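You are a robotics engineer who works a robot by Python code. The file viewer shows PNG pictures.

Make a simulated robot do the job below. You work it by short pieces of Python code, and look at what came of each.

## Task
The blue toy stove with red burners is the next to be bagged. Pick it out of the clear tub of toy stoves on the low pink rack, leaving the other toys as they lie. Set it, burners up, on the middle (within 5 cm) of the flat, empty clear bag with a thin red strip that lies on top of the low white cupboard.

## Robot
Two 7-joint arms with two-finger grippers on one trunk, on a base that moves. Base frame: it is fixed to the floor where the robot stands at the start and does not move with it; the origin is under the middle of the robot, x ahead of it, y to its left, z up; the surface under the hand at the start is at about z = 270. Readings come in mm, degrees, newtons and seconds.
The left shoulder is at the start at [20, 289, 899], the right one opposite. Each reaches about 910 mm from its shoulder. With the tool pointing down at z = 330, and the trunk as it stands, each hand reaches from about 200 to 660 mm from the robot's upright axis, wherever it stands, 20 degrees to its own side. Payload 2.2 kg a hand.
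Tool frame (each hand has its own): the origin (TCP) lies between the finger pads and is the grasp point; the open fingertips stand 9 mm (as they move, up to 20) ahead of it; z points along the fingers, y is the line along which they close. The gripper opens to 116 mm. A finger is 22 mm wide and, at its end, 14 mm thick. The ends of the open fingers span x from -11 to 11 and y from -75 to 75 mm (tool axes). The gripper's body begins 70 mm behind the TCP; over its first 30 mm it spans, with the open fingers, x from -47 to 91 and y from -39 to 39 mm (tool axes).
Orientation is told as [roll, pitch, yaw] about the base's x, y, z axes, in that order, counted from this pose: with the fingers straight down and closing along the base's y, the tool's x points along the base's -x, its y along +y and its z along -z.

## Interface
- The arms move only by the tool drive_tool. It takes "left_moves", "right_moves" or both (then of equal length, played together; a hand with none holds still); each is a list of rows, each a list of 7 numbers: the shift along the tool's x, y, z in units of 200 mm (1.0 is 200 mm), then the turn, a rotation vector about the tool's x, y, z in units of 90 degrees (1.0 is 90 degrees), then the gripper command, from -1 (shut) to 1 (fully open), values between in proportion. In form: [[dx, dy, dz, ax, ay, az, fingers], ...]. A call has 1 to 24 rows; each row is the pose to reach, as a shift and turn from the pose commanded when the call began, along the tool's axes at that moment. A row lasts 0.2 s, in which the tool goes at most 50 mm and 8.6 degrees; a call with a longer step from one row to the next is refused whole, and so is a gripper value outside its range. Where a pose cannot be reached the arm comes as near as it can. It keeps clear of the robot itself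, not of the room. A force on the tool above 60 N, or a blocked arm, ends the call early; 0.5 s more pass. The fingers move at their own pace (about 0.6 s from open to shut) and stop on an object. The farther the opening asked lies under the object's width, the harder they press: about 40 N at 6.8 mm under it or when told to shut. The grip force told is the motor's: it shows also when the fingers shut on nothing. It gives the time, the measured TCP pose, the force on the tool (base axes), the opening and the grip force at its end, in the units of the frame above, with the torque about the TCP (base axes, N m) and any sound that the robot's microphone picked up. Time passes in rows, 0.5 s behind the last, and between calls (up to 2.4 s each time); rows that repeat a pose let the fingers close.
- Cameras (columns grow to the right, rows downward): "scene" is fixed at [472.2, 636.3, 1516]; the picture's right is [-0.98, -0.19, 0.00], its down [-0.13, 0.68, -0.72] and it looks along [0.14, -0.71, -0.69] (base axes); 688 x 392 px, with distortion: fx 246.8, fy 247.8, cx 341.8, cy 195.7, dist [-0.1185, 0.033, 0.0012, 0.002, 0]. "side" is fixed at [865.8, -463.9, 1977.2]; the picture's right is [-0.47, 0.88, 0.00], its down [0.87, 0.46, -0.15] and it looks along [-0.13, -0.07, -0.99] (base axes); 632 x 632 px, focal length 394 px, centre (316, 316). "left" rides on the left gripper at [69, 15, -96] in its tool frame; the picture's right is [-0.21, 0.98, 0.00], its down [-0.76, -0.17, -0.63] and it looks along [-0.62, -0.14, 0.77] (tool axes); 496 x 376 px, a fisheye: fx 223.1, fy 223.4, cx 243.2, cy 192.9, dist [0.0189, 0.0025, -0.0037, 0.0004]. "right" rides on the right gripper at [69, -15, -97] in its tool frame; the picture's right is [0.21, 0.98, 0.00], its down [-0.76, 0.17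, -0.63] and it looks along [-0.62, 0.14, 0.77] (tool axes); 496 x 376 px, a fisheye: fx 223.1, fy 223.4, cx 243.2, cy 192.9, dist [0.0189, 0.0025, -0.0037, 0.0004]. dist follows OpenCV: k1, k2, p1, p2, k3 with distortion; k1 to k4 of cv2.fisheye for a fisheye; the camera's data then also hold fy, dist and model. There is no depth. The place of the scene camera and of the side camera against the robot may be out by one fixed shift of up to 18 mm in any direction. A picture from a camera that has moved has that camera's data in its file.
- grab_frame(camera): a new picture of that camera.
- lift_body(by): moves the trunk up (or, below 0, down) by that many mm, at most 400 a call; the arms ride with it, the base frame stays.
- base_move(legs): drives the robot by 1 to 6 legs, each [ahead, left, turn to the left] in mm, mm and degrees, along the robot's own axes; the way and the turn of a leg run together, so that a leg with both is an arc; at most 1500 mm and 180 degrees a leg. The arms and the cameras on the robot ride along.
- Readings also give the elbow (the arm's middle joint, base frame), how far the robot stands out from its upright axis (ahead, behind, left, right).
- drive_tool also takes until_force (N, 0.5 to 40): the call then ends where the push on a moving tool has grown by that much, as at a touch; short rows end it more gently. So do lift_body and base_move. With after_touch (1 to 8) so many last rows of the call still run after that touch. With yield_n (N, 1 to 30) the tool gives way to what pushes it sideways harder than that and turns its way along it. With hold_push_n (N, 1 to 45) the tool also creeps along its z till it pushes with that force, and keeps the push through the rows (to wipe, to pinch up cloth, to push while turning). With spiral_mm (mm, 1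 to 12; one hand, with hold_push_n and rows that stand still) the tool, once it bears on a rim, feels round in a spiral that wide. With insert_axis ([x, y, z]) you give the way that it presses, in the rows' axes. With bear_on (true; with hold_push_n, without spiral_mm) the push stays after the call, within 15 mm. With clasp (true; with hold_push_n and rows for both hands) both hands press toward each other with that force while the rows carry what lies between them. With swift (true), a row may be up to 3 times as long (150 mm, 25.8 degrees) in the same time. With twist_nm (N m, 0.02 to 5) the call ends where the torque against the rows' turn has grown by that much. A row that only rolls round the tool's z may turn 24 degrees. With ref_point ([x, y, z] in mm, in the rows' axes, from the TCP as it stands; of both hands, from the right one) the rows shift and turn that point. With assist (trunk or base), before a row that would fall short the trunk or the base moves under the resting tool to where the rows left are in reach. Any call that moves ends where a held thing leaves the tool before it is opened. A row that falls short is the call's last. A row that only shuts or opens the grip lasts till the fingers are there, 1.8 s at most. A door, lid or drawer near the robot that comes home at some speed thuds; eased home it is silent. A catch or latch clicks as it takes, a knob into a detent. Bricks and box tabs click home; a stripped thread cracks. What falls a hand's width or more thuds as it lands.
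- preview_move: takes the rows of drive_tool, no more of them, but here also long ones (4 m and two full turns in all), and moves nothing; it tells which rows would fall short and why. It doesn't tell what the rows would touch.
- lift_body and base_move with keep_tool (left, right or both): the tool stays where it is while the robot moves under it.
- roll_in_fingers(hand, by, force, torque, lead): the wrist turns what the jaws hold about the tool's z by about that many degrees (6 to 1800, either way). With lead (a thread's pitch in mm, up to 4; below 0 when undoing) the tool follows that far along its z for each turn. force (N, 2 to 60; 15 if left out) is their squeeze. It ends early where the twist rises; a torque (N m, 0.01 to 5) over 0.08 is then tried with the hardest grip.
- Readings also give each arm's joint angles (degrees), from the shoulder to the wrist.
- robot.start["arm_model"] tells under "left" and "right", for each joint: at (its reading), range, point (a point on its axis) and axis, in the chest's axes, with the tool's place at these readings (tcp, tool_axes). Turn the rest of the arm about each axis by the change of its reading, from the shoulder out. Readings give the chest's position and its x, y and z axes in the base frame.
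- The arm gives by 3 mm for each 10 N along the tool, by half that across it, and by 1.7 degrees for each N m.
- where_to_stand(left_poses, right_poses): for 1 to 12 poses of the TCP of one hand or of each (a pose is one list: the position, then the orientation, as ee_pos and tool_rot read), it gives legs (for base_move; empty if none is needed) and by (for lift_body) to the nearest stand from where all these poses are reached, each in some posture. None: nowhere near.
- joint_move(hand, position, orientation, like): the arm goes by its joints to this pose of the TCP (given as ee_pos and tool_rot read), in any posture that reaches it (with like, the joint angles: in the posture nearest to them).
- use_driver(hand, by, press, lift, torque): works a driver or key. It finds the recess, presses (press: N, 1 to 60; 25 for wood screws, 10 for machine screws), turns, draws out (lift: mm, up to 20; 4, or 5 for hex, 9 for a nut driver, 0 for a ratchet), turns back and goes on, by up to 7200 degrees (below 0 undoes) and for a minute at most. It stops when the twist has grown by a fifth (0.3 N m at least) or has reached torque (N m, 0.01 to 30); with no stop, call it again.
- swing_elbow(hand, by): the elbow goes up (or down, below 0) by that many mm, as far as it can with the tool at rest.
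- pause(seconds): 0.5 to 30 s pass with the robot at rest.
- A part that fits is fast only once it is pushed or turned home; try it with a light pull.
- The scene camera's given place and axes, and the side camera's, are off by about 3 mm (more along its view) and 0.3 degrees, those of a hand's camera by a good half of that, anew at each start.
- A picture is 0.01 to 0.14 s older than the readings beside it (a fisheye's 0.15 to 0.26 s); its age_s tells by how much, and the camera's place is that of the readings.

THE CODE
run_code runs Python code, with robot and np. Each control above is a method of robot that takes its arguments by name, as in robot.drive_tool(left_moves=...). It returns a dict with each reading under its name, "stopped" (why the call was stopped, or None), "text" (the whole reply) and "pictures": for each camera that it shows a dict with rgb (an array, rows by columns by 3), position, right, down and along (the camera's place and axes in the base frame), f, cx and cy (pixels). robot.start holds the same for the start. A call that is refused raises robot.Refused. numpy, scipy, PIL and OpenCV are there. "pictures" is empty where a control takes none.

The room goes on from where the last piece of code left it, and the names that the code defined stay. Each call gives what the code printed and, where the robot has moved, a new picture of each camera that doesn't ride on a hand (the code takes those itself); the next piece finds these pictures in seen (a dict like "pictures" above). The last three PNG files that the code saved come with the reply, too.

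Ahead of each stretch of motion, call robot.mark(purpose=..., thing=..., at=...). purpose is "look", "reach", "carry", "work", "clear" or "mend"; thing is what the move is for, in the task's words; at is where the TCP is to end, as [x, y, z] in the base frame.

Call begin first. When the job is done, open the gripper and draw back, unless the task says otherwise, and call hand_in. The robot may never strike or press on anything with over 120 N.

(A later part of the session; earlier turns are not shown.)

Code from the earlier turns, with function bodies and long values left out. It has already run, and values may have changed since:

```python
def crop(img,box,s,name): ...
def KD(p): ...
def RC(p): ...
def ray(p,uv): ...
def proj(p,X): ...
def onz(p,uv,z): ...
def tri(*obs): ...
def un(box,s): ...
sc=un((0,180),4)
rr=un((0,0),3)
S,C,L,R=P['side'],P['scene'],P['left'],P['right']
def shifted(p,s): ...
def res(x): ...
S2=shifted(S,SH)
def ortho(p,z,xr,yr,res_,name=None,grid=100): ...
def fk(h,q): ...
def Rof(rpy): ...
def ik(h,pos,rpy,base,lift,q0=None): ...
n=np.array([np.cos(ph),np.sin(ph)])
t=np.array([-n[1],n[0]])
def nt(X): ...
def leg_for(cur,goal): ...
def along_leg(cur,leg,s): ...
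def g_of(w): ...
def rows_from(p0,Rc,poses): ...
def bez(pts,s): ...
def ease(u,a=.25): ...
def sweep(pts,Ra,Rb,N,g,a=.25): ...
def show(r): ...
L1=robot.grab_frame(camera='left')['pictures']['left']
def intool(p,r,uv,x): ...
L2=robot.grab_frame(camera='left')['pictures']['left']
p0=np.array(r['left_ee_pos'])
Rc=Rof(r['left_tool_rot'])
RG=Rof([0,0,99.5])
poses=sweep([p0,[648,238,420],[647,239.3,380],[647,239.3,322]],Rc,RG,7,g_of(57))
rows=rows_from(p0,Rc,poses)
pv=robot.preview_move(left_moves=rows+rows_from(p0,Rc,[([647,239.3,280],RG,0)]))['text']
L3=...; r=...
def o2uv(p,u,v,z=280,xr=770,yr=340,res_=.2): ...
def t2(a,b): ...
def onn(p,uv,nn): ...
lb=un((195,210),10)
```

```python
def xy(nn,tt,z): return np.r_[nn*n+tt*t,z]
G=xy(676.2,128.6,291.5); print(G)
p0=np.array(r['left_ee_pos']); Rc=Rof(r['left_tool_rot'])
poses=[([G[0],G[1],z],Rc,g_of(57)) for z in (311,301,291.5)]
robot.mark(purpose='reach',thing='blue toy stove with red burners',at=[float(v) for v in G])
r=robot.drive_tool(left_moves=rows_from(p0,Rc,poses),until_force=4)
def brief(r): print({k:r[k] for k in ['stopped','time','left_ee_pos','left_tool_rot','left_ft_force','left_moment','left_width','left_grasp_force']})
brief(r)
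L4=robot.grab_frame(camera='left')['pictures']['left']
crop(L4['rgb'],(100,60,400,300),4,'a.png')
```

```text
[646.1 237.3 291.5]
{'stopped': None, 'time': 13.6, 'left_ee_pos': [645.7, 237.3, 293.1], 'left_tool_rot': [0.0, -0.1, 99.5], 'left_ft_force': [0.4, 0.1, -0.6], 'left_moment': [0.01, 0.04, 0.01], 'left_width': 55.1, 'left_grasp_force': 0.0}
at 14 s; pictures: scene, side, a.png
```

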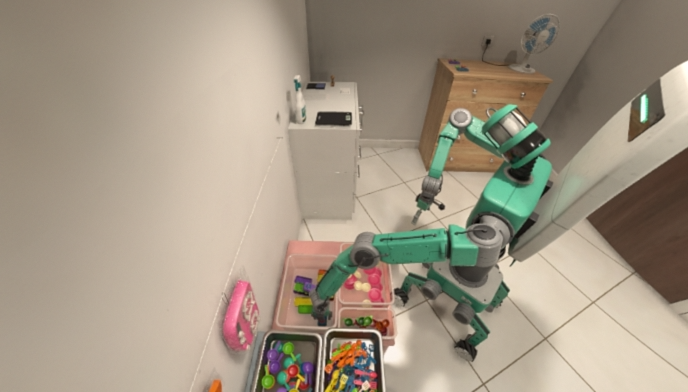

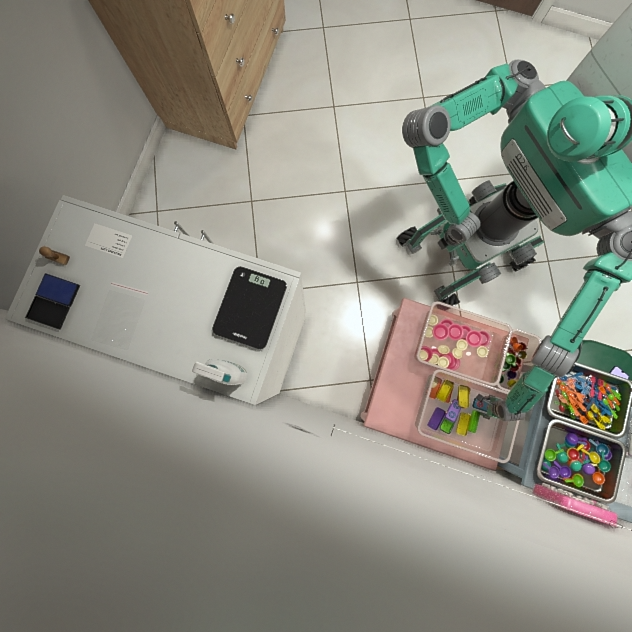

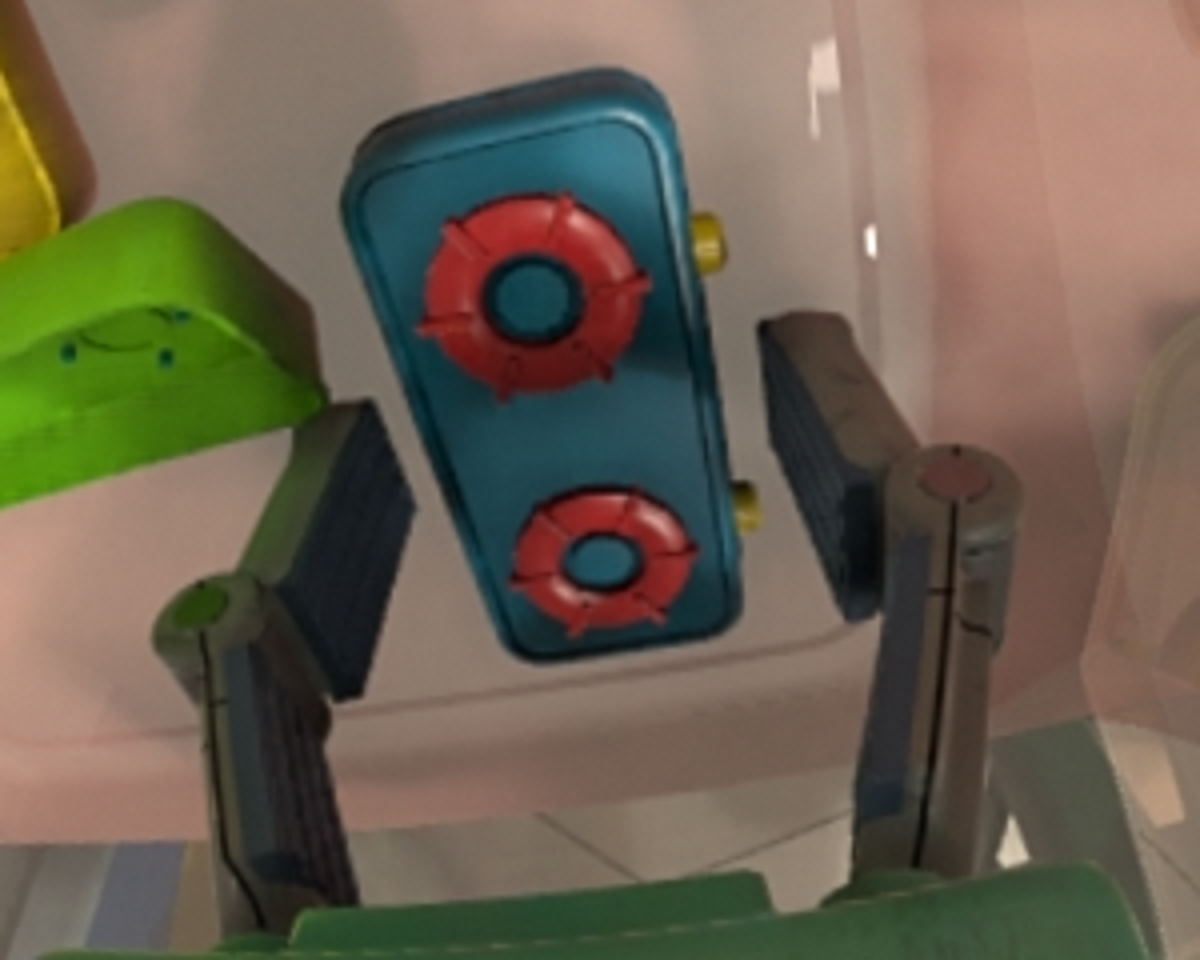

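```python
l4=un((100,60),4)
for z in (280,283,286,289,292):
    a=[onz(L4,l4(533,297),z),onz(L4,l4(602,563),z)]; b=[onz(L2,o2uv(L2,632,595),z),onz(L2,o2uv(L2,408,633),z)]; c=[onz(L3,o2uv(L3,632,598),z),onz(L3,o2uv(L3,403,637),z)]
    print(z,[round(np.linalg.norm(k[0]-k[1]),2) for k in (a,c,b)],[nt((k[0]+k[1])/2) for k in (a,c,b)])
print('knob',tri((L4,l4(708,243)),(L3,rr(826,305))),tri((L4,l4(748,506)),(L3,rr(852,480))))
```

```text
280 [np.float64(48.16), np.float64(46.47), np.float64(45.45)] [array([677.6, 130. , 280. ]), array([676.4, 127.7, 280. ]), array([677.1, 127.2, 280. ])]
283 [np.float64(46.85), np.float64(45.45), np.float64(44.97)] [array([677.2, 128. , 283. ]), array([676.2, 126.3, 283. ]), array([677. , 126.4, 283. ])]
286 [np.float64(45.54), np.float64(44.44), np.float64(44.5)] [array([676.8, 126.1, 286. ]), array([675.9, 124.8, 286. ]), array([676.9, 125.6, 286. ])]
289 [np.float64(44.23), np.float64(43.43), np.float64(44.03)] [array([676.3, 124.1, 289. ]), array([675.6, 123.3, 289. ]), array([676.8, 124.8, 289. ])]
292 [np.float64(42.92), np.float64(42.42), np.float64(43.55)] [array([675.9, 122.2, 292. ]), array([675.4, 121.8, 292. ]), array([676.7, 124. , 292. ])]
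knob (array([629. , 204.1, 290.8]), [0.3, 0.3]) (array([621.5, 246.2, 287.5]), [0.1, 0.1])
at 14 s; pictures: none, as the robot has not moved
```

```python
r=robot.drive_tool(left_moves=[[0,0,0,0,0,0,g_of(36)]]); brief(r)
L5=robot.grab_frame(camera='left')['pictures']['left']
crop(L5['rgb'],(100,60,400,300),4,'a.png')
```

```text
{'stopped': None, 'time': 15.1, 'left_ee_pos': [645.4, 237.1, 293.3], 'left_tool_rot': [-0.4, -0.3, 99.5], 'left_ft_force': [-0.3, -0.1, -0.1], 'left_moment': [0.0, 0.02, -0.03], 'left_width': 41.8, 'left_grasp_force': 39.7}
at 15 s; pictures: scene, side, a.png
```

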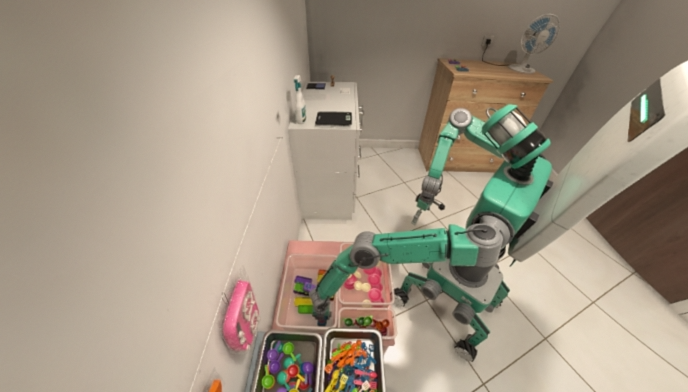

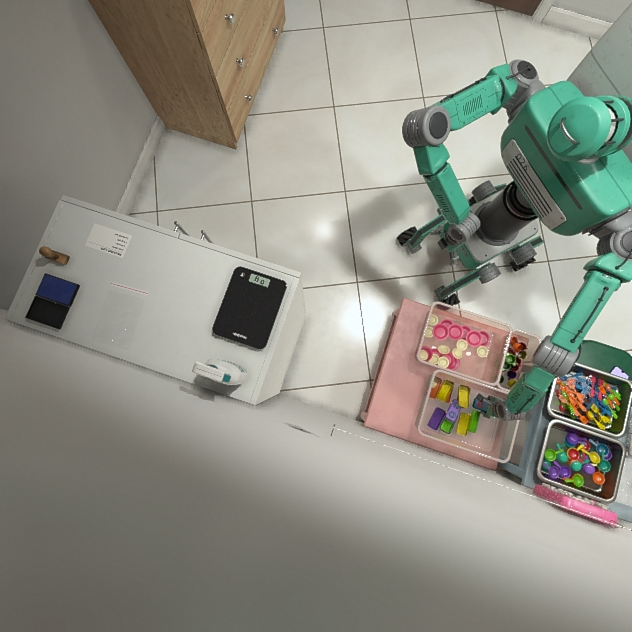

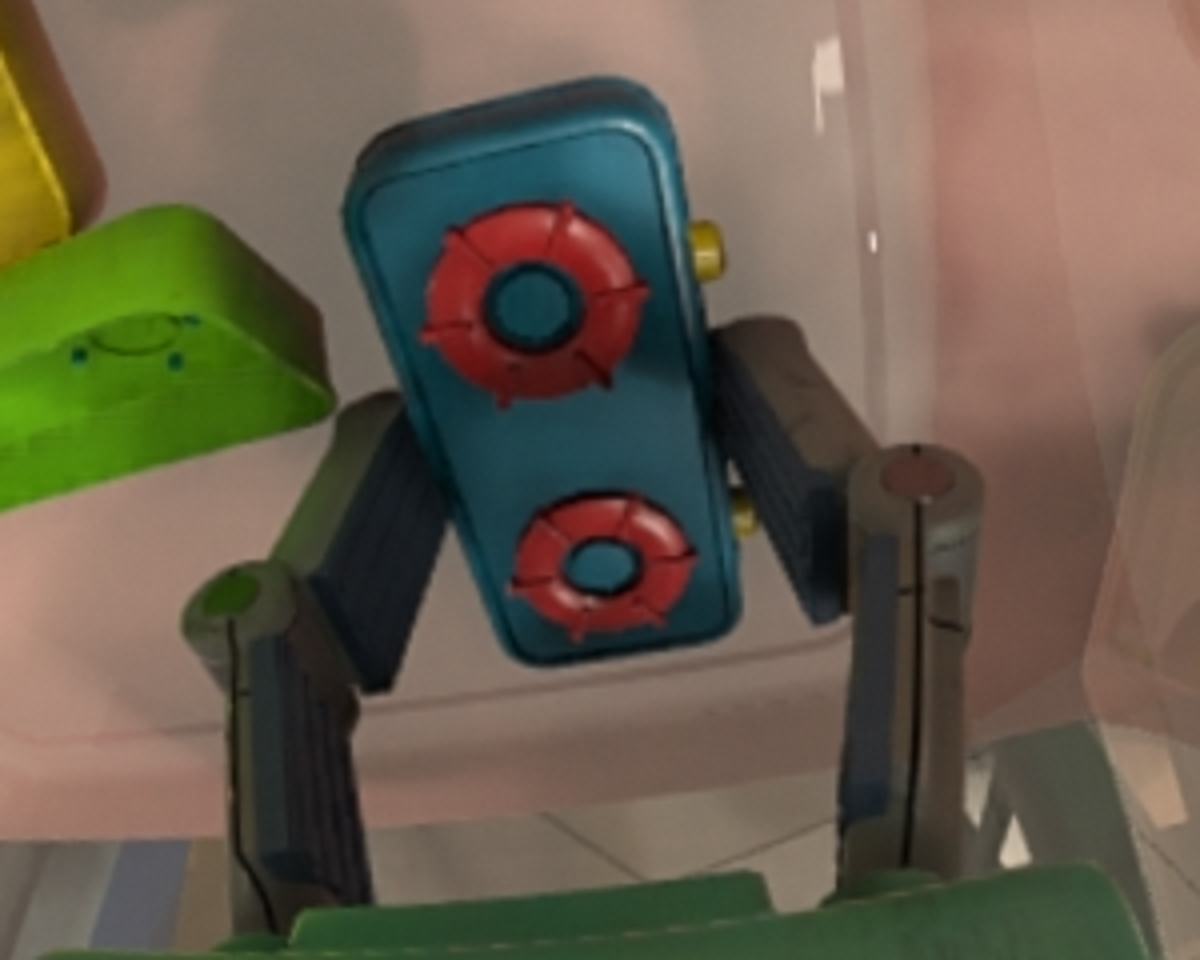

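```python
GH=g_of(36)
p0=np.array(r['left_ee_pos']); Rc=Rof([0,-0.1,99.5])
K=xy(618,-150,600)
poses=sweep([p0,p0+[2,0,220],p0+[2,0,300],K],Rc,RG,14,GH)
for p,_,_ in poses: print(nt(p))
rows=rows_from(p0,Rc,poses); pv=robot.preview_move(left_moves=rows)['text']; print(pv)
goal2=[*(60*n-1110*t),-33.7]
print(ik('left',[982,-1054,830],[0,0,99.5],goal2,300,q0=r['left_joint angles']))
print('right wall',nt(onz(S2,(160,128),0)),nt(onz(S2,(130,212),0)),'dresser',nt(onz(S2,(235,148),0)))
if 'every row' in pv:
    robot.mark(purpose='carry',thing='blue toy stove with red burners',at=[float(v) for v in K])
    r=robot.drive_tool(left_moves=rows); show(r)
    L6=robot.grab_frame(camera='left')['pictures']['left']
    crop(L6['rgb'],(0,0,496,376),2,'a.png')
```

```text
[675.5 128.5 300.2]
[675.7 128.4 320.9]
[675.9 128.1 355.4]
[676.  126.6 402. ]
[675.3 121.7 450.1]
[673.  109.5 496.7]
[667.9  84.6 537.5]
[659.9  46.7 565.9]
[650.5   2.4 582.6]
[640.6 -44.  592. ]
[631.  -89.3 597. ]
[ 623.8 -123.   599.1]
[ 619.4 -143.2  599.8]
[ 618. -150.  600.]
every row is in reach
(array([103.4,   0.2, -26.3,  66.7,  37.6, -45. ,  97.8]), np.float64(0.0), array([  726.6, -1042.5,  1257.9]))
right wall [ -215.1 -1819.8     0. ] [  284.7 -1788.4     0. ] dresser [ -234.5 -1390.4     0. ]
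time: 18.4
left_ee_pos: [633.0, -48.3, 598.6]
left_tool_rot: [-0.1, 0.0, 99.5]
left_ft_force: [0.0, 0.7, -0.3]
left_moment: [-0.05, -0.02, 0.0]
left_width: 41.8
left_grasp_force: 39.3
left_joint angles: [118.5, -6.9, -26.4, 88.8, 42.2, -40.9, 91.2]
left_elbow: [386.6, -58.5, 1047.7]
right_ee_pos: [229.7, -254.9, 564.4]
right_tool_rot: [-0.1, 0.0, -33.6]
right_ft_force: [0.8, 0.3, 0.0]
right_moment: [0.01, -0.03, -0.01]
right_width: 114.5
right_grasp_force: 0.1
right_joint angles: [105.2, -0.9, 55.4, 112.3, 92.3, 52.6, -72.3]
right_elbow: [124.9, -500.5, 975.1]
left joints allow a turn about the tool's z of: [330.0, -90.0]
trunk travel left (down, up): [-42.0, 448.0]
robot x, y, heading: [-49.4, -82.2, -33.7]
stands out: [608.0, 308.0, 462.0, 356.0]
chest position: [-43.3, -81.4, 898.0]
chest axes: [[0.8331, -0.5532, -0.0046], [0.5532, 0.8331, -0.0014], [0.0046, -0.0014, 1.0]]
at 18 s; pictures: scene, side, a.png
```

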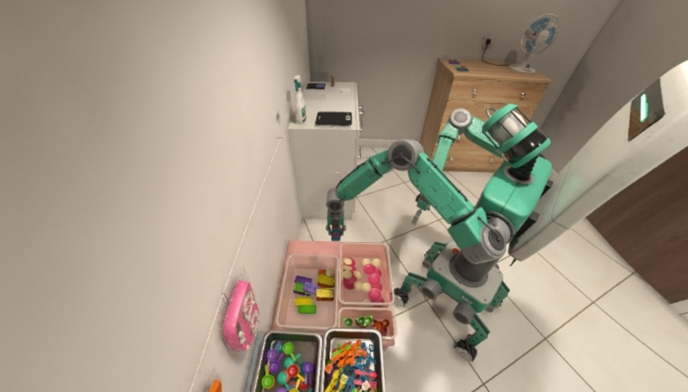

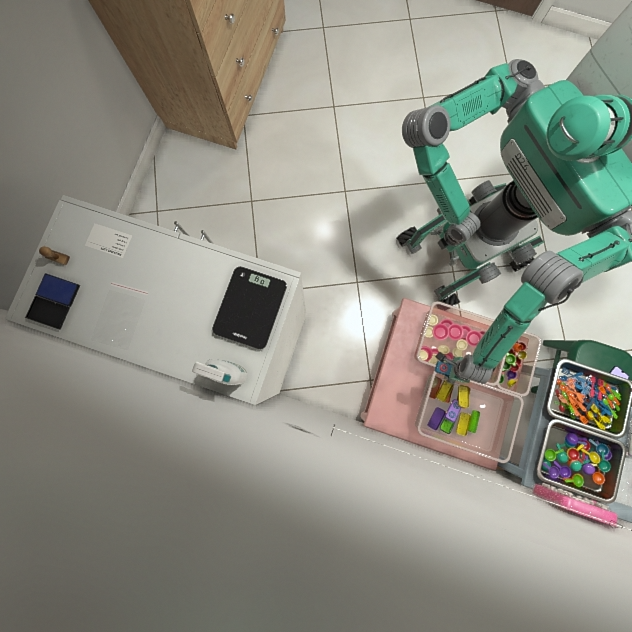

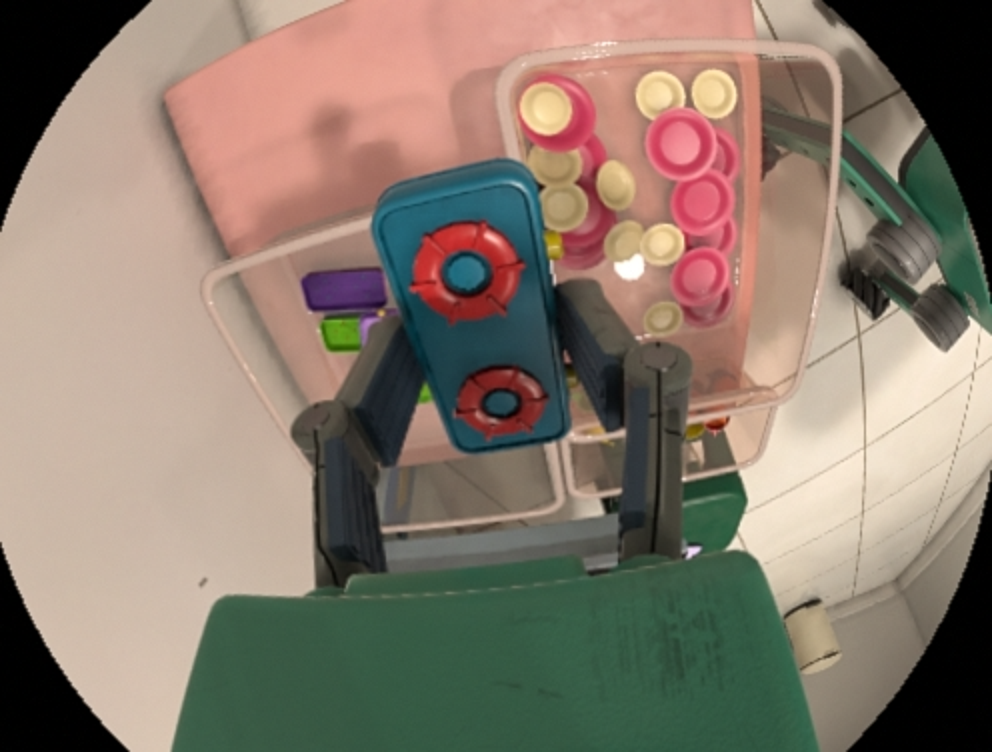

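```python
robot.mark(purpose='carry',thing='blue toy stove with red burners',at=[633,-48,909])
r=robot.lift_body(by=310); brief(r)
if r['stopped'] is None and r['left_ee_pos'][2]>895:
    cur=r['robot x, y, heading']; goal2=[*(15*n-1125*t),cur[2]]; leg=leg_for(cur,goal2); print(leg)
    end=np.array(r['left_ee_pos'])+np.r_[np.array(goal2[:2])-cur[:2],0]
    robot.mark(purpose='carry',thing='blue toy stove with red burners',at=[float(v) for v in end])
    r=robot.base_move(legs=[leg]); show(r)
L7=robot.grab_frame(camera='left')['pictures']['left']
crop(L7['rgb'],(0,0,496,376),3,'a.png'); ortho(L7,812,(820,1140),(-1220,-880),0.35,'b.png',50)
```

```text
{'stopped': None, 'time': 23.2, 'left_ee_pos': [631.9, -47.1, 907.5], 'left_tool_rot': [-0.1, 0.0, 99.5], 'left_ft_force': [-0.3, 0.0, 0.4], 'left_moment': [0.0, 0.01, 0.02], 'left_width': 41.8, 'left_grasp_force': 39.3}
[775.0702667944859, -715.3043156258643, 0.0]
time: 28.9
left_ee_pos: [886.9, -1076.9, 908.7]
left_tool_rot: [-0.1, 0.1, 99.4]
left_ft_force: [-0.2, 1.1, 0.0]
left_moment: [0.01, 0.01, -0.01]
left_width: 41.8
left_grasp_force: 39.3
left_joint angles: [118.8, -6.7, -26.2, 89.2, 42.0, -40.7, 91.2]
left_elbow: [644.3, -1086.6, 1358.8]
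right_ee_pos: [483.7, -1282.2, 874.1]
right_tool_rot: [-0.1, 0.1, -33.6]
right_ft_force: [1.0, -0.3, 0.3]
right_moment: [-0.01, 0.03, -0.02]
right_width: 114.5
right_grasp_force: 0.1
right_joint angles: [105.4, -0.9, 55.5, 112.5, 92.4, 52.6, -72.2]
right_elbow: [371.9, -1530.1, 1286.3]
trunk travel left (down, up): [-351.0, 139.0]
robot x, y, heading: [205.0, -1106.6, -33.9]
stands out: [608.0, 313.0, 463.0, 355.0]
chest position: [211.5, -1108.7, 1207.8]
chest axes: [[0.8319, -0.5549, -0.0048], [0.5549, 0.8319, -0.0015], [0.0048, -0.0014, 1.0]]
at 29 s; pictures: scene, side, a.png, b.png
```

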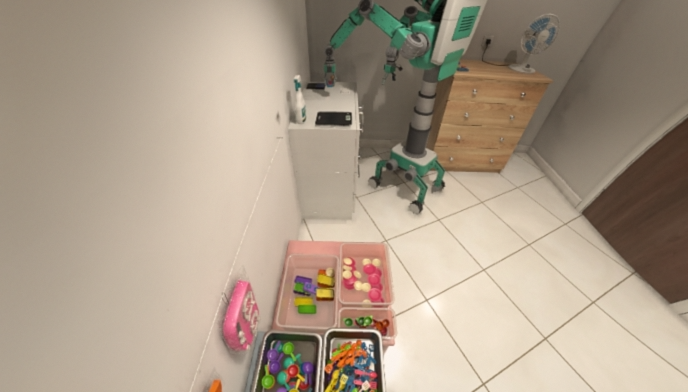

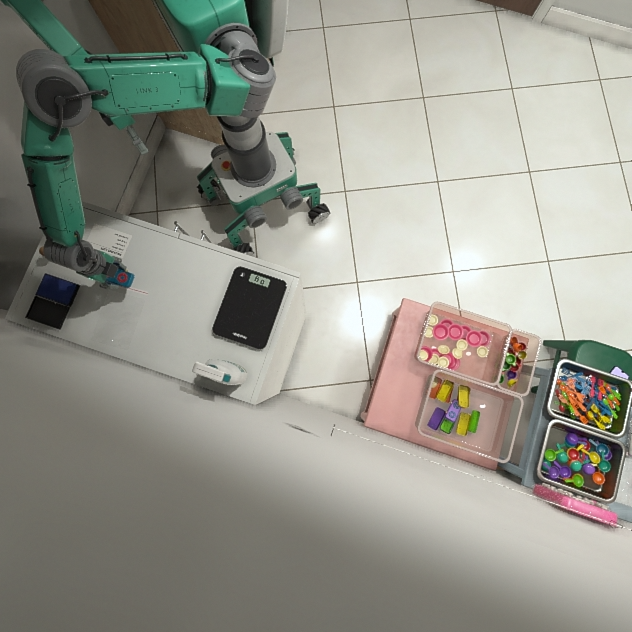

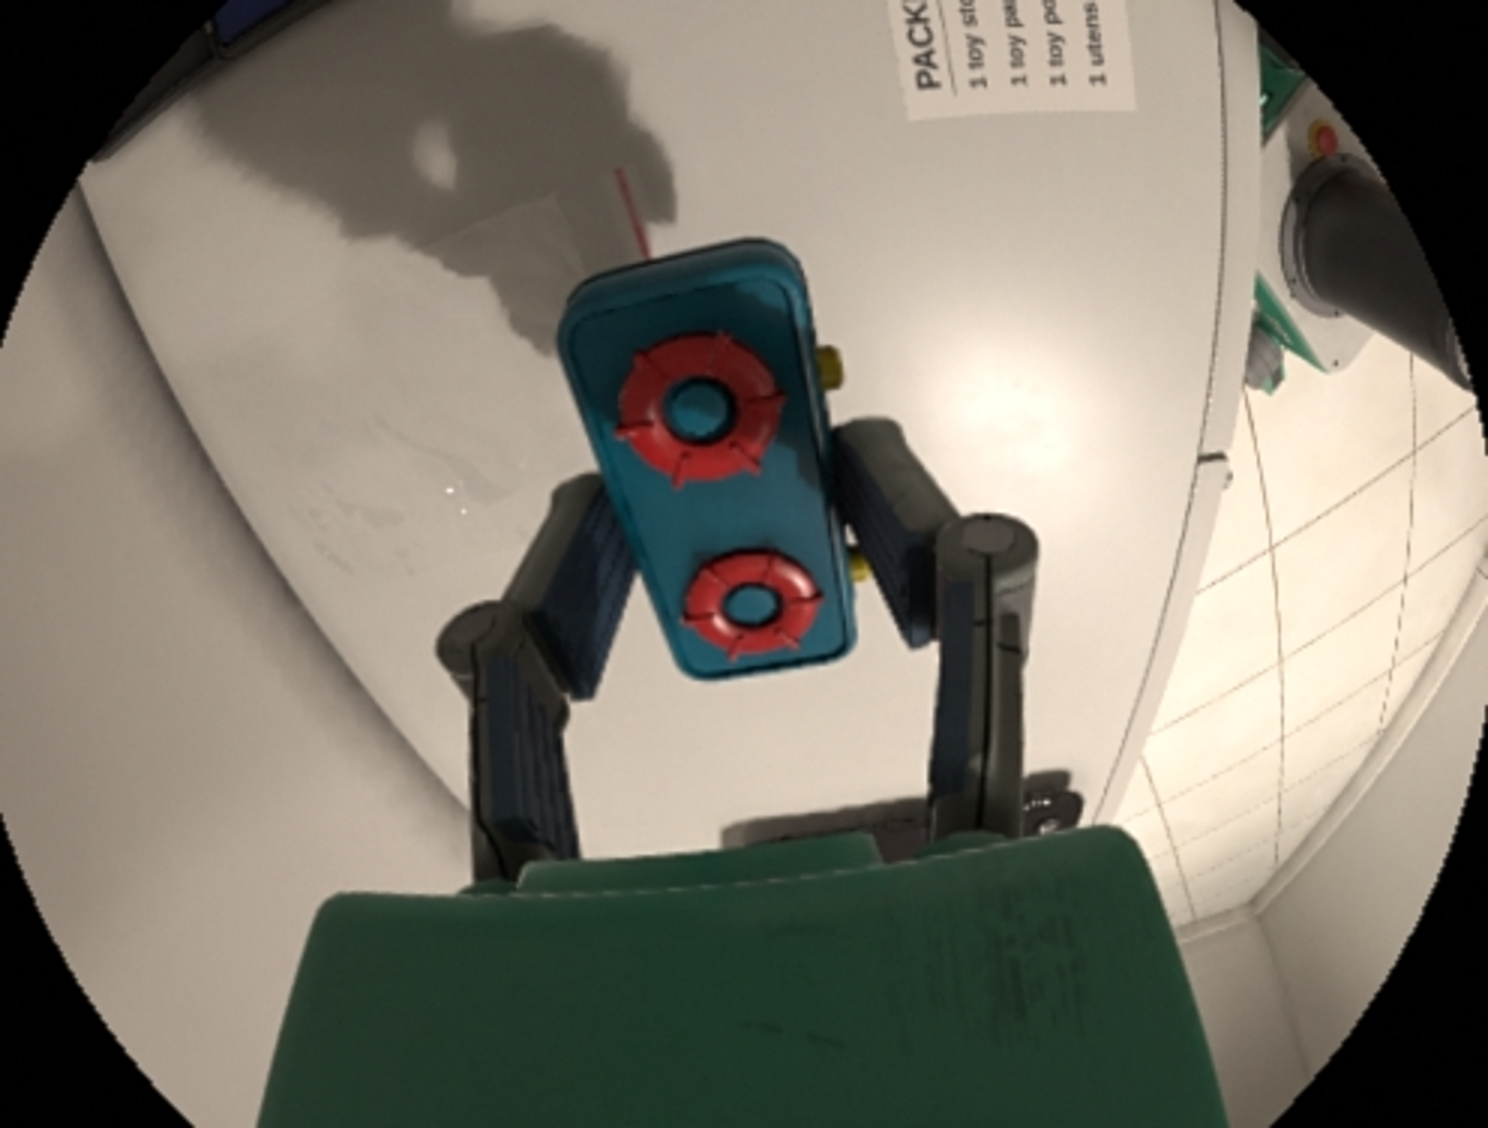

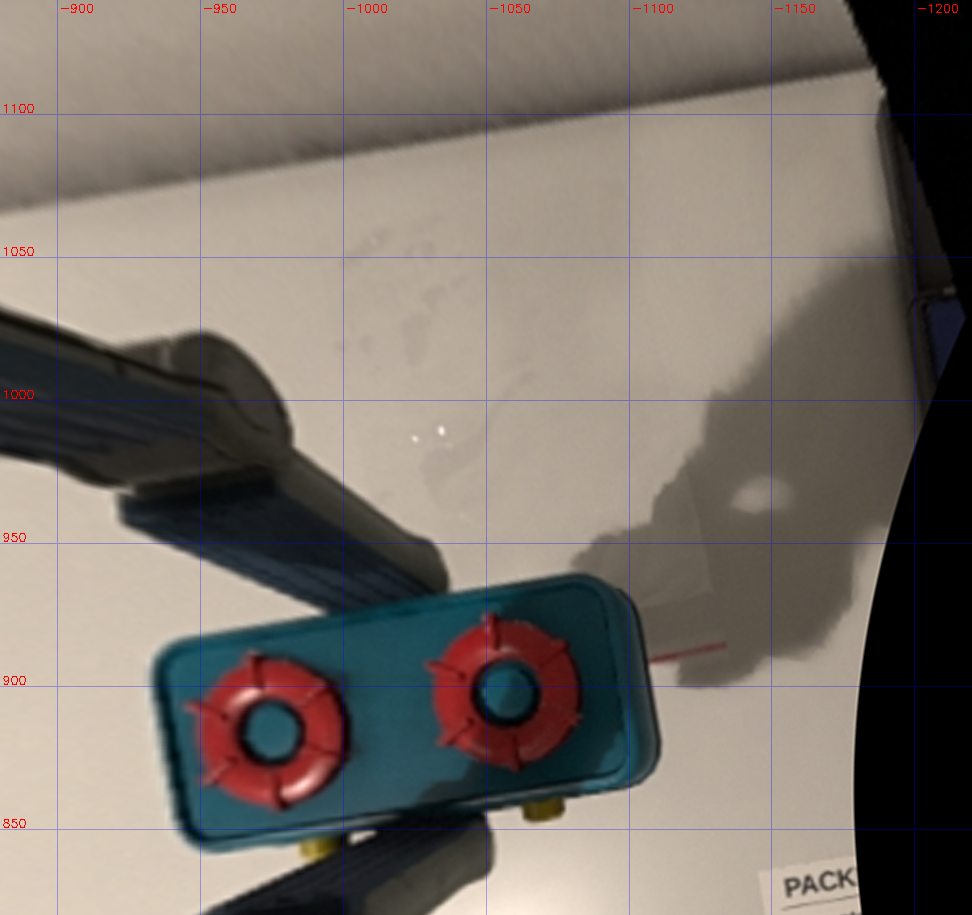

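```python
fs=[(sc(444,413),rr(619,168)),(sc(491,312),rr(908,120)),(sc(528,222),rr(1137,109)),(sc(718,214),rr(1199,460))]
for z in (800,805,810,815,820):
    print(z,[ (onz(L7,b,z)-onz(S2,a,z))[:2] for a,b in fs], nt(onz(L7,rr(200,450),z))[0]-nt(onz(S2,sc(400,683),z))[0])
cs=np.array([onz(S2,sc(*uv),812) for uv in [(444,413),(592,455),(510,683),(360,640)]]); print(cs,cs.mean(0))
print(robot.preview_move(left_moves=rows_from(np.array(r['left_ee_pos']),Rof(r['left_tool_rot']),[([984,-1054,860],RG,GH),([984,-1054,815],RG,GH)]))['text'])
```

```text
800 [array([1.2, 0.5]), array([ 1.6, -0.4]), array([ 1.5, -0.2]), array([18., -0.])] 7.006087515565923
805 [array([ 0.6, -2.8]), array([ 2.7, -3.4]), array([ 4., -3.]), array([21.7, -5.3])] 1.7218910416492008
810 [array([-0.1, -6. ]), array([ 3.7, -6.4]), array([ 6.6, -5.7]), array([ 25.3, -10.6])] -3.5623054322679764
815 [array([-0.7, -9.2]), array([ 4.8, -9.4]), array([ 9.1, -8.4]), array([ 29. , -15.8])] -8.846501906185154
820 [array([ -1.3, -12.5]), array([  5.8, -12.4]), array([ 11.7, -11.1]), array([ 32.6, -21.1])] -14.130698380102103
[[  914.4 -1126.8   812. ]
 [  889.6 -1011.3   812. ]
 [ 1063.6  -974.5   812. ]
 [ 1088.6 -1089.1   812. ]] [  989.  -1050.4   812. ]
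every row is in reach
at 29 s; pictures: scene, side
```

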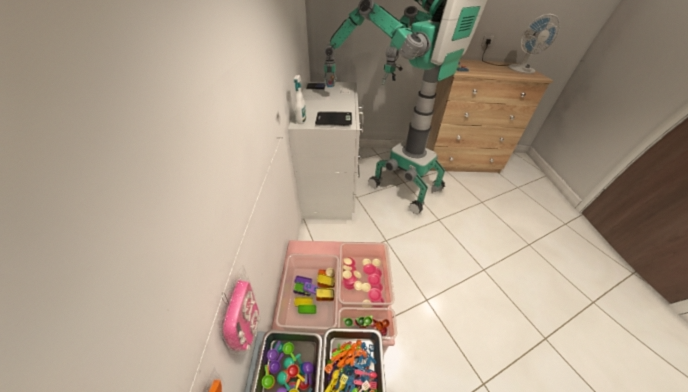

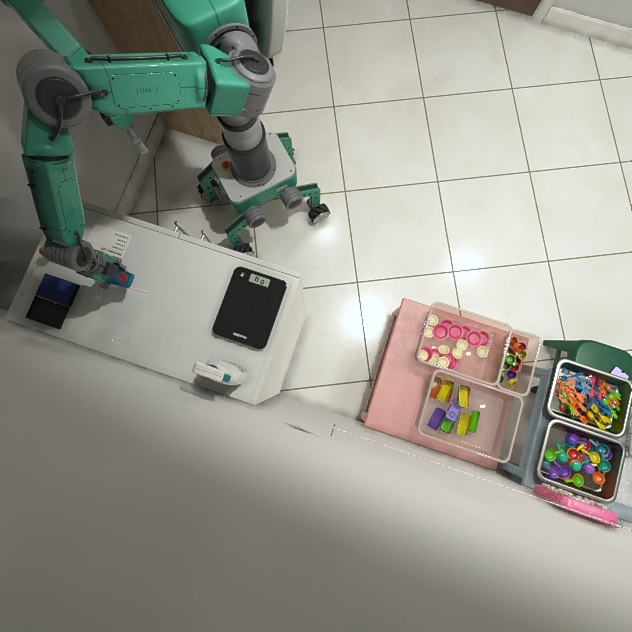

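```python
p0=np.array(r['left_ee_pos']); Rc=Rof(r['left_tool_rot']); RP=Rof([0,0,101.5])
T=np.array([985,-1053.5,843])
robot.mark(purpose='carry',thing='blue toy stove with red burners',at=[985,-1053.5,827])
r=robot.drive_tool(left_moves=rows_from(p0,Rc,sweep([p0,[T[0],T[1],900],T],Rc,RP,7,GH))); brief(r)
if r['stopped'] is None:
    r=robot.drive_tool(left_moves=[[0,0,d/200,0,0,0,GH] for d in (4,8,11,13.5,16,18,20,22,24,26,28,30)],until_force=3); brief(r)
L8=robot.grab_frame(camera='left')['pictures']['left']
crop(L8['rgb'],(0,0,496,376),3,'a.png')
```

```text
{'stopped': None, 'time': 31.3, 'left_ee_pos': [984.6, -1051.7, 843.0], 'left_tool_rot': [-0.3, -0.1, 101.1], 'left_ft_force': [-0.1, -0.2, -0.4], 'left_moment': [-0.05, -0.01, -0.01], 'left_width': 41.8, 'left_grasp_force': 39.2}
{'stopped': "stopped in row 10 (left hand): the force on the tool changed by as much as was asked; the commanded pose now lies on the row's line, as far along as the tool got", 'time': 33.9, 'left_ee_pos': [983.1, -1052.9, 821.6], 'left_tool_rot': [-0.2, -0.2, 101.1], 'left_ft_force': [-0.2, -0.8, 1.0], 'left_moment': [0.01, 0.02, 0.01], 'left_width': 41.8, 'left_grasp_force': 39.7}
at 34 s; pictures: scene, side, a.png
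```

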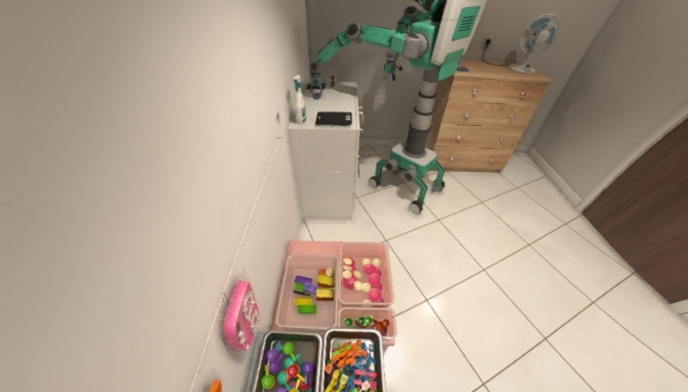

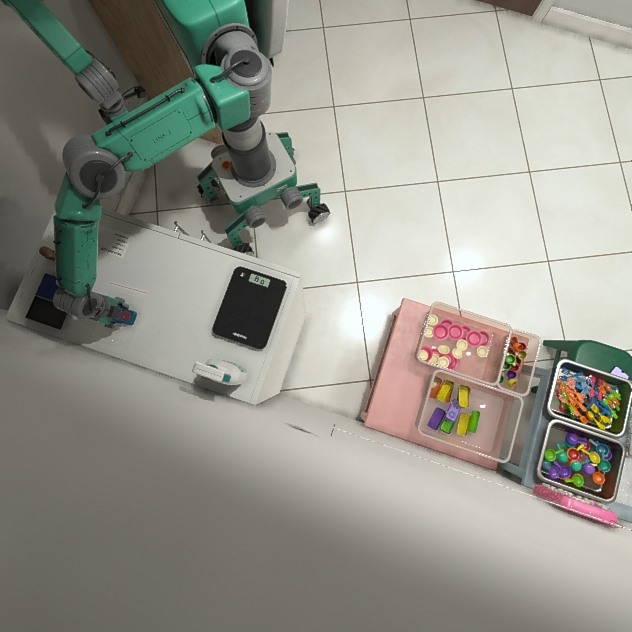

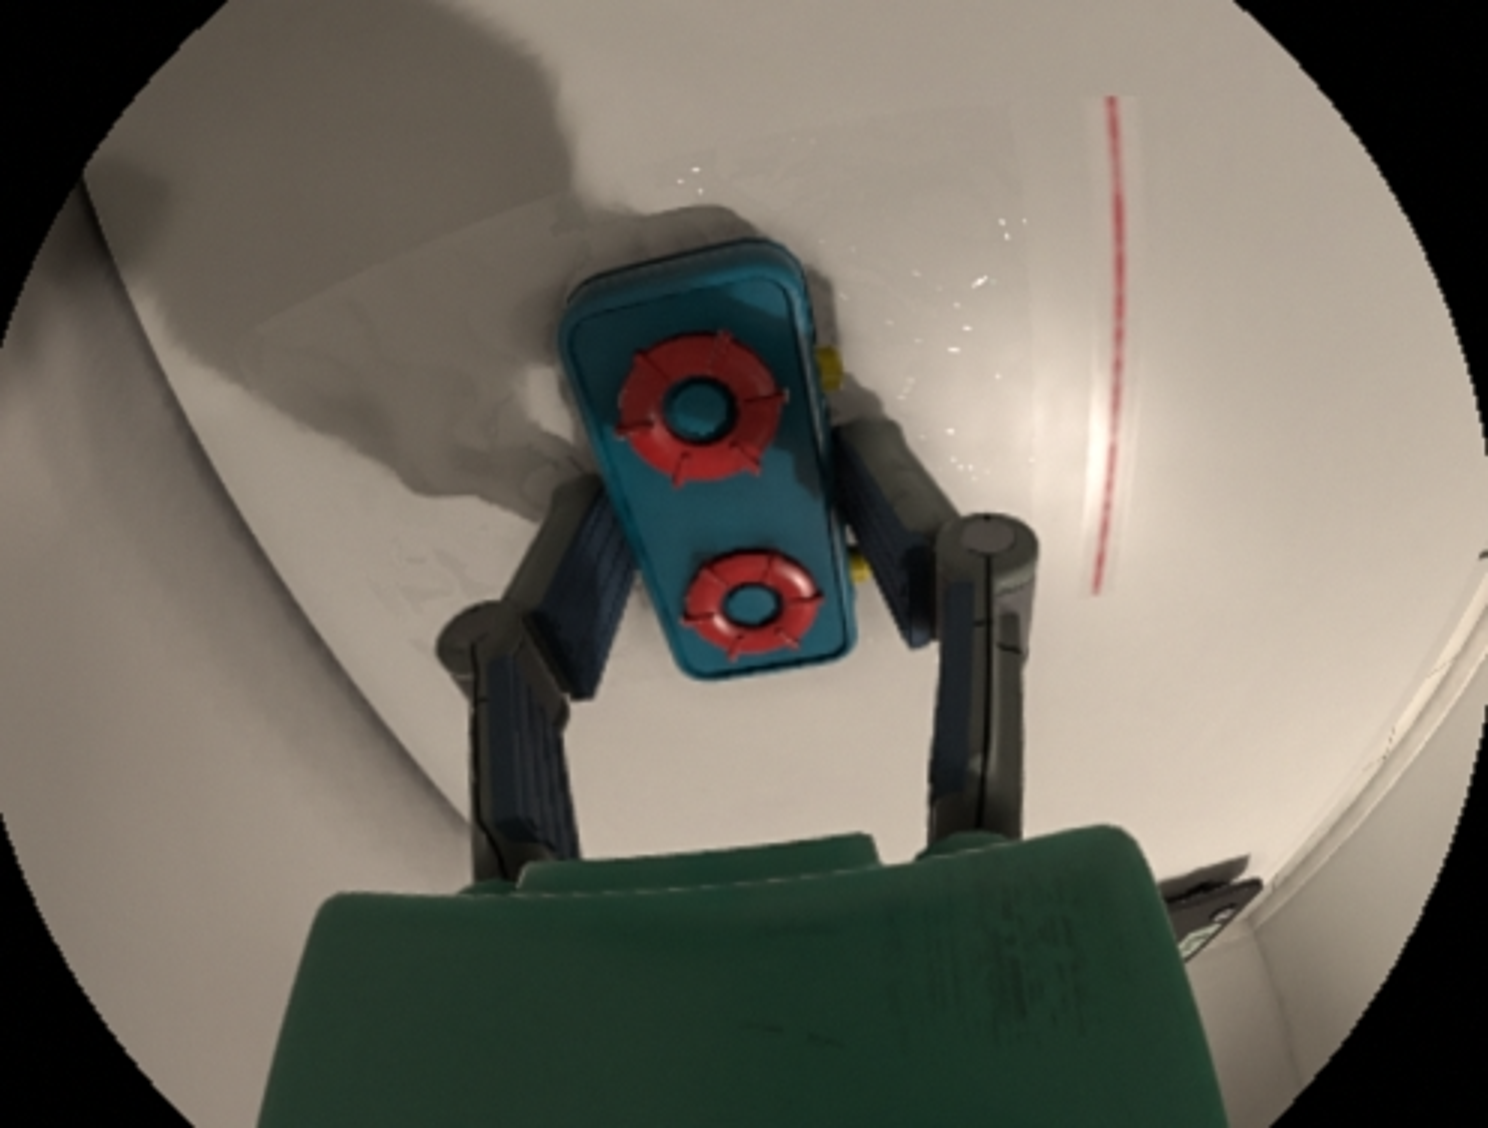

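```python
p0=np.array(r['left_ee_pos']); Rc=Rof(r['left_tool_rot'])
E=p0+np.r_[-130*n,140]
poses=[(p0,Rc,g_of(72))]+sweep([p0,p0+[0,0,130],E],Rc,Rc,8,lambda u:g_of(np.interp(u,[.25,.6],[72,116])))
robot.mark(purpose='clear',thing='blue toy stove with red burners',at=[float(v) for v in E])
r=robot.drive_tool(left_moves=rows_from(p0,Rc,poses)); brief(r)
L9=robot.grab_frame(camera='left')['pictures']['left']; S9=robot.grab_frame(camera='side')['pictures']['side']
ortho(L9,801,(820,1140),(-1220,-880),0.35,'a.png',50)
crop(S9['rgb'],(0,180,320,420),4,'b.png')
both=np.hstack([S['rgb'][290:480,400:560],S9['rgb'][290:480,400:560]]); crop(both,(0,0,320,190),4,'c.png')
```

```text
{'stopped': None, 'time': 36.7, 'left_ee_pos': [856.7, -1074.4, 961.4], 'left_tool_rot': [-0.2, 0.1, 101.7], 'left_ft_force': [-0.6, 0.2, -0.1], 'left_moment': [0.02, 0.05, -0.02], 'left_width': 114.1, 'left_grasp_force': 0.1}
at 37 s; pictures: scene, side, a.png, b.png, c.png
```

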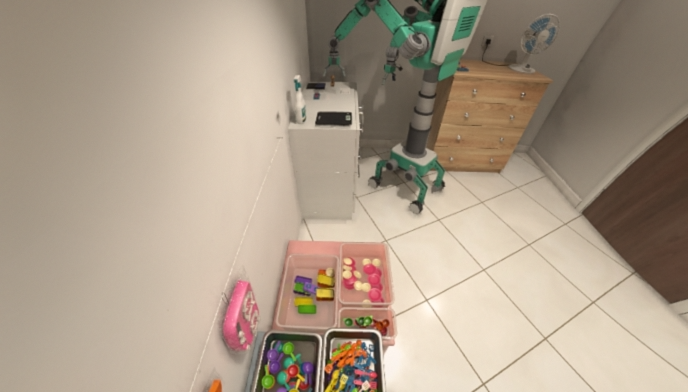

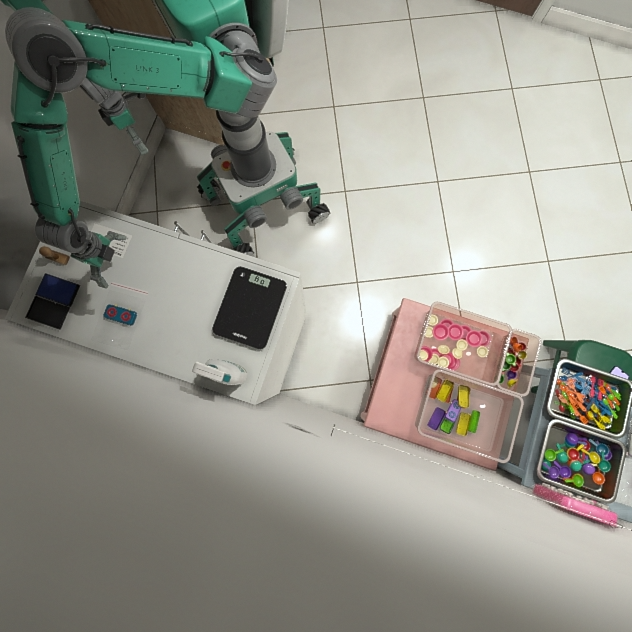

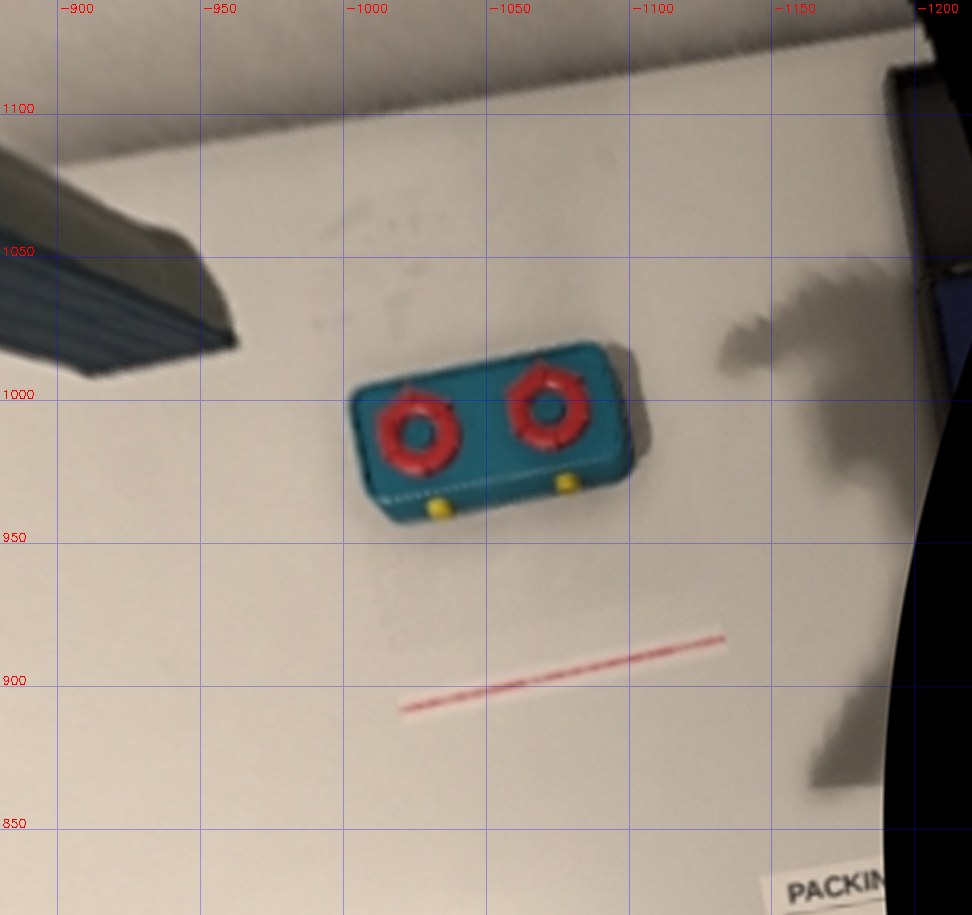

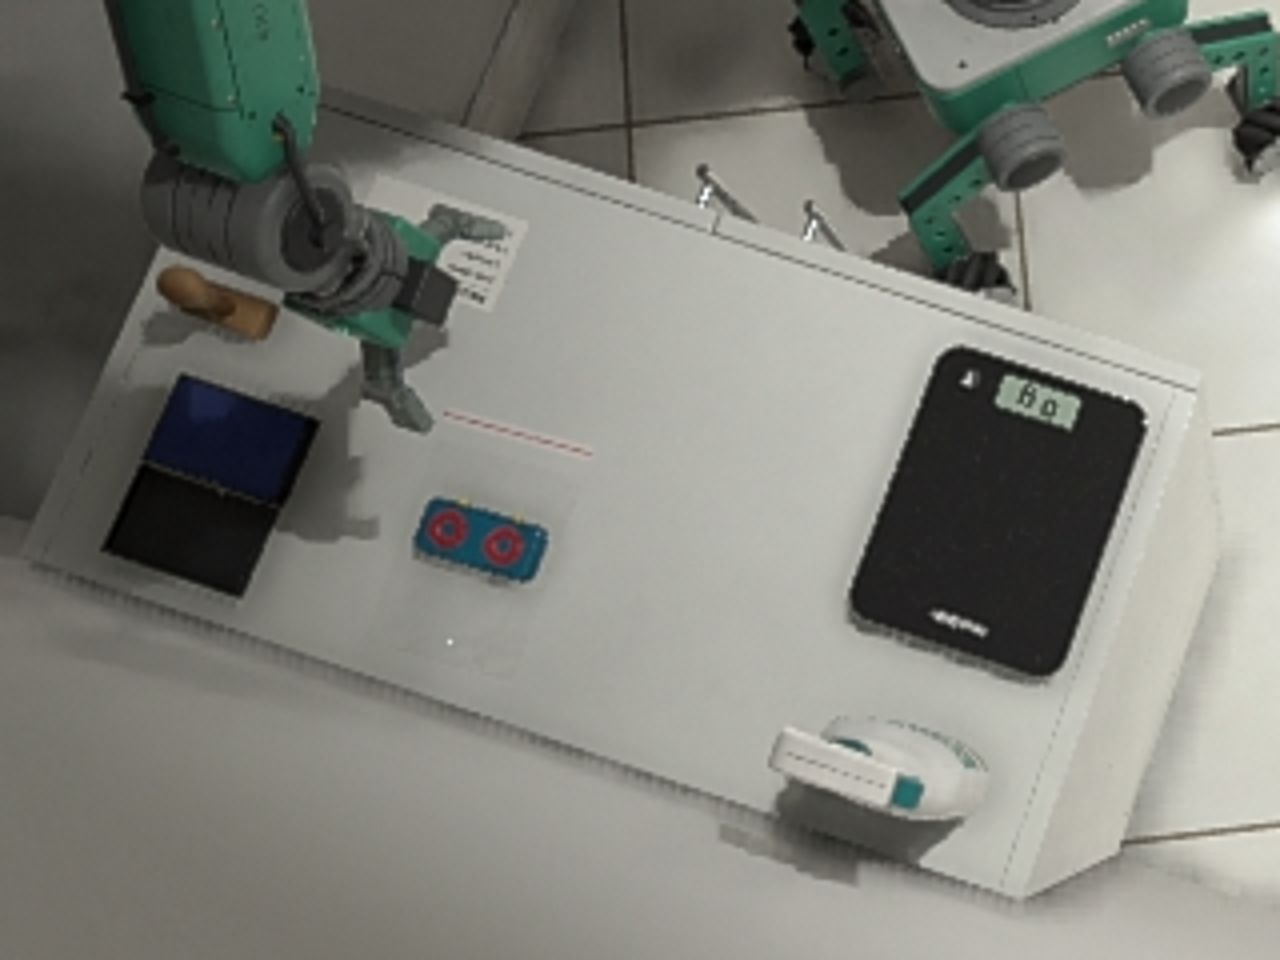

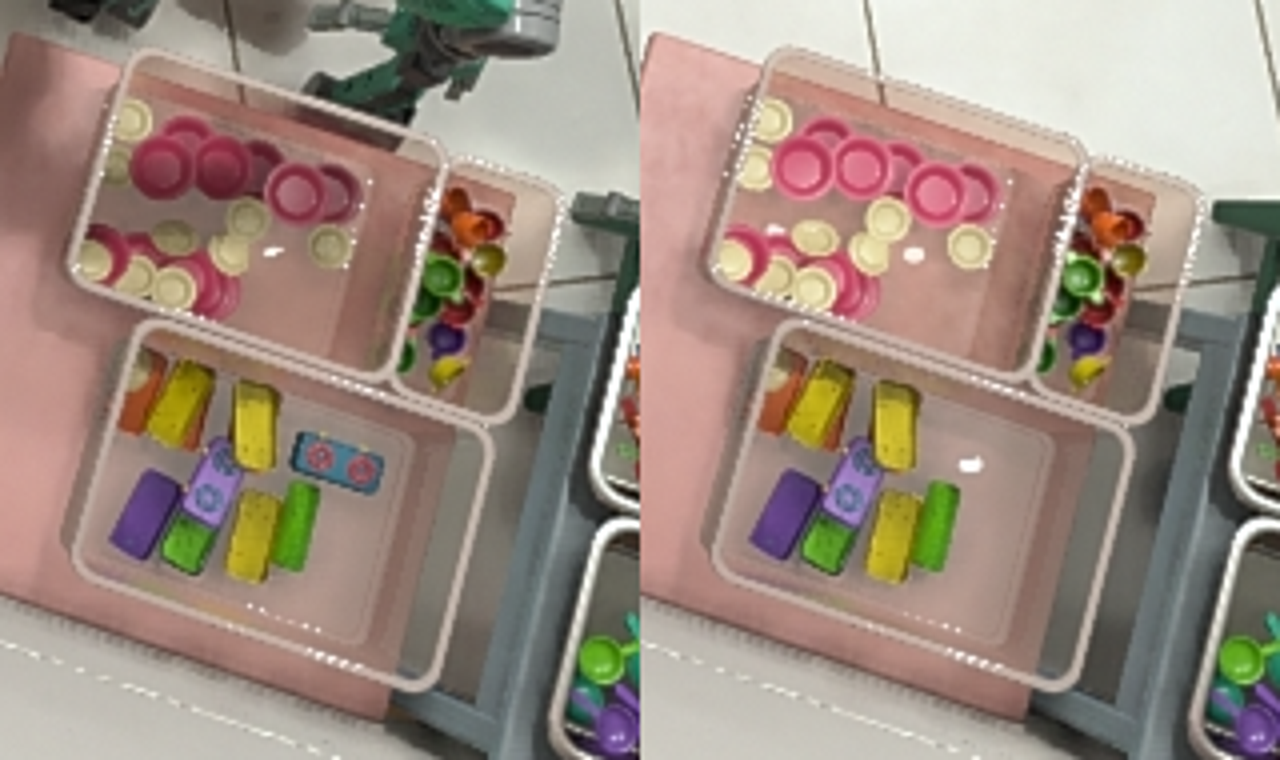

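Request:
hand_in()

```text
Handed in.
```

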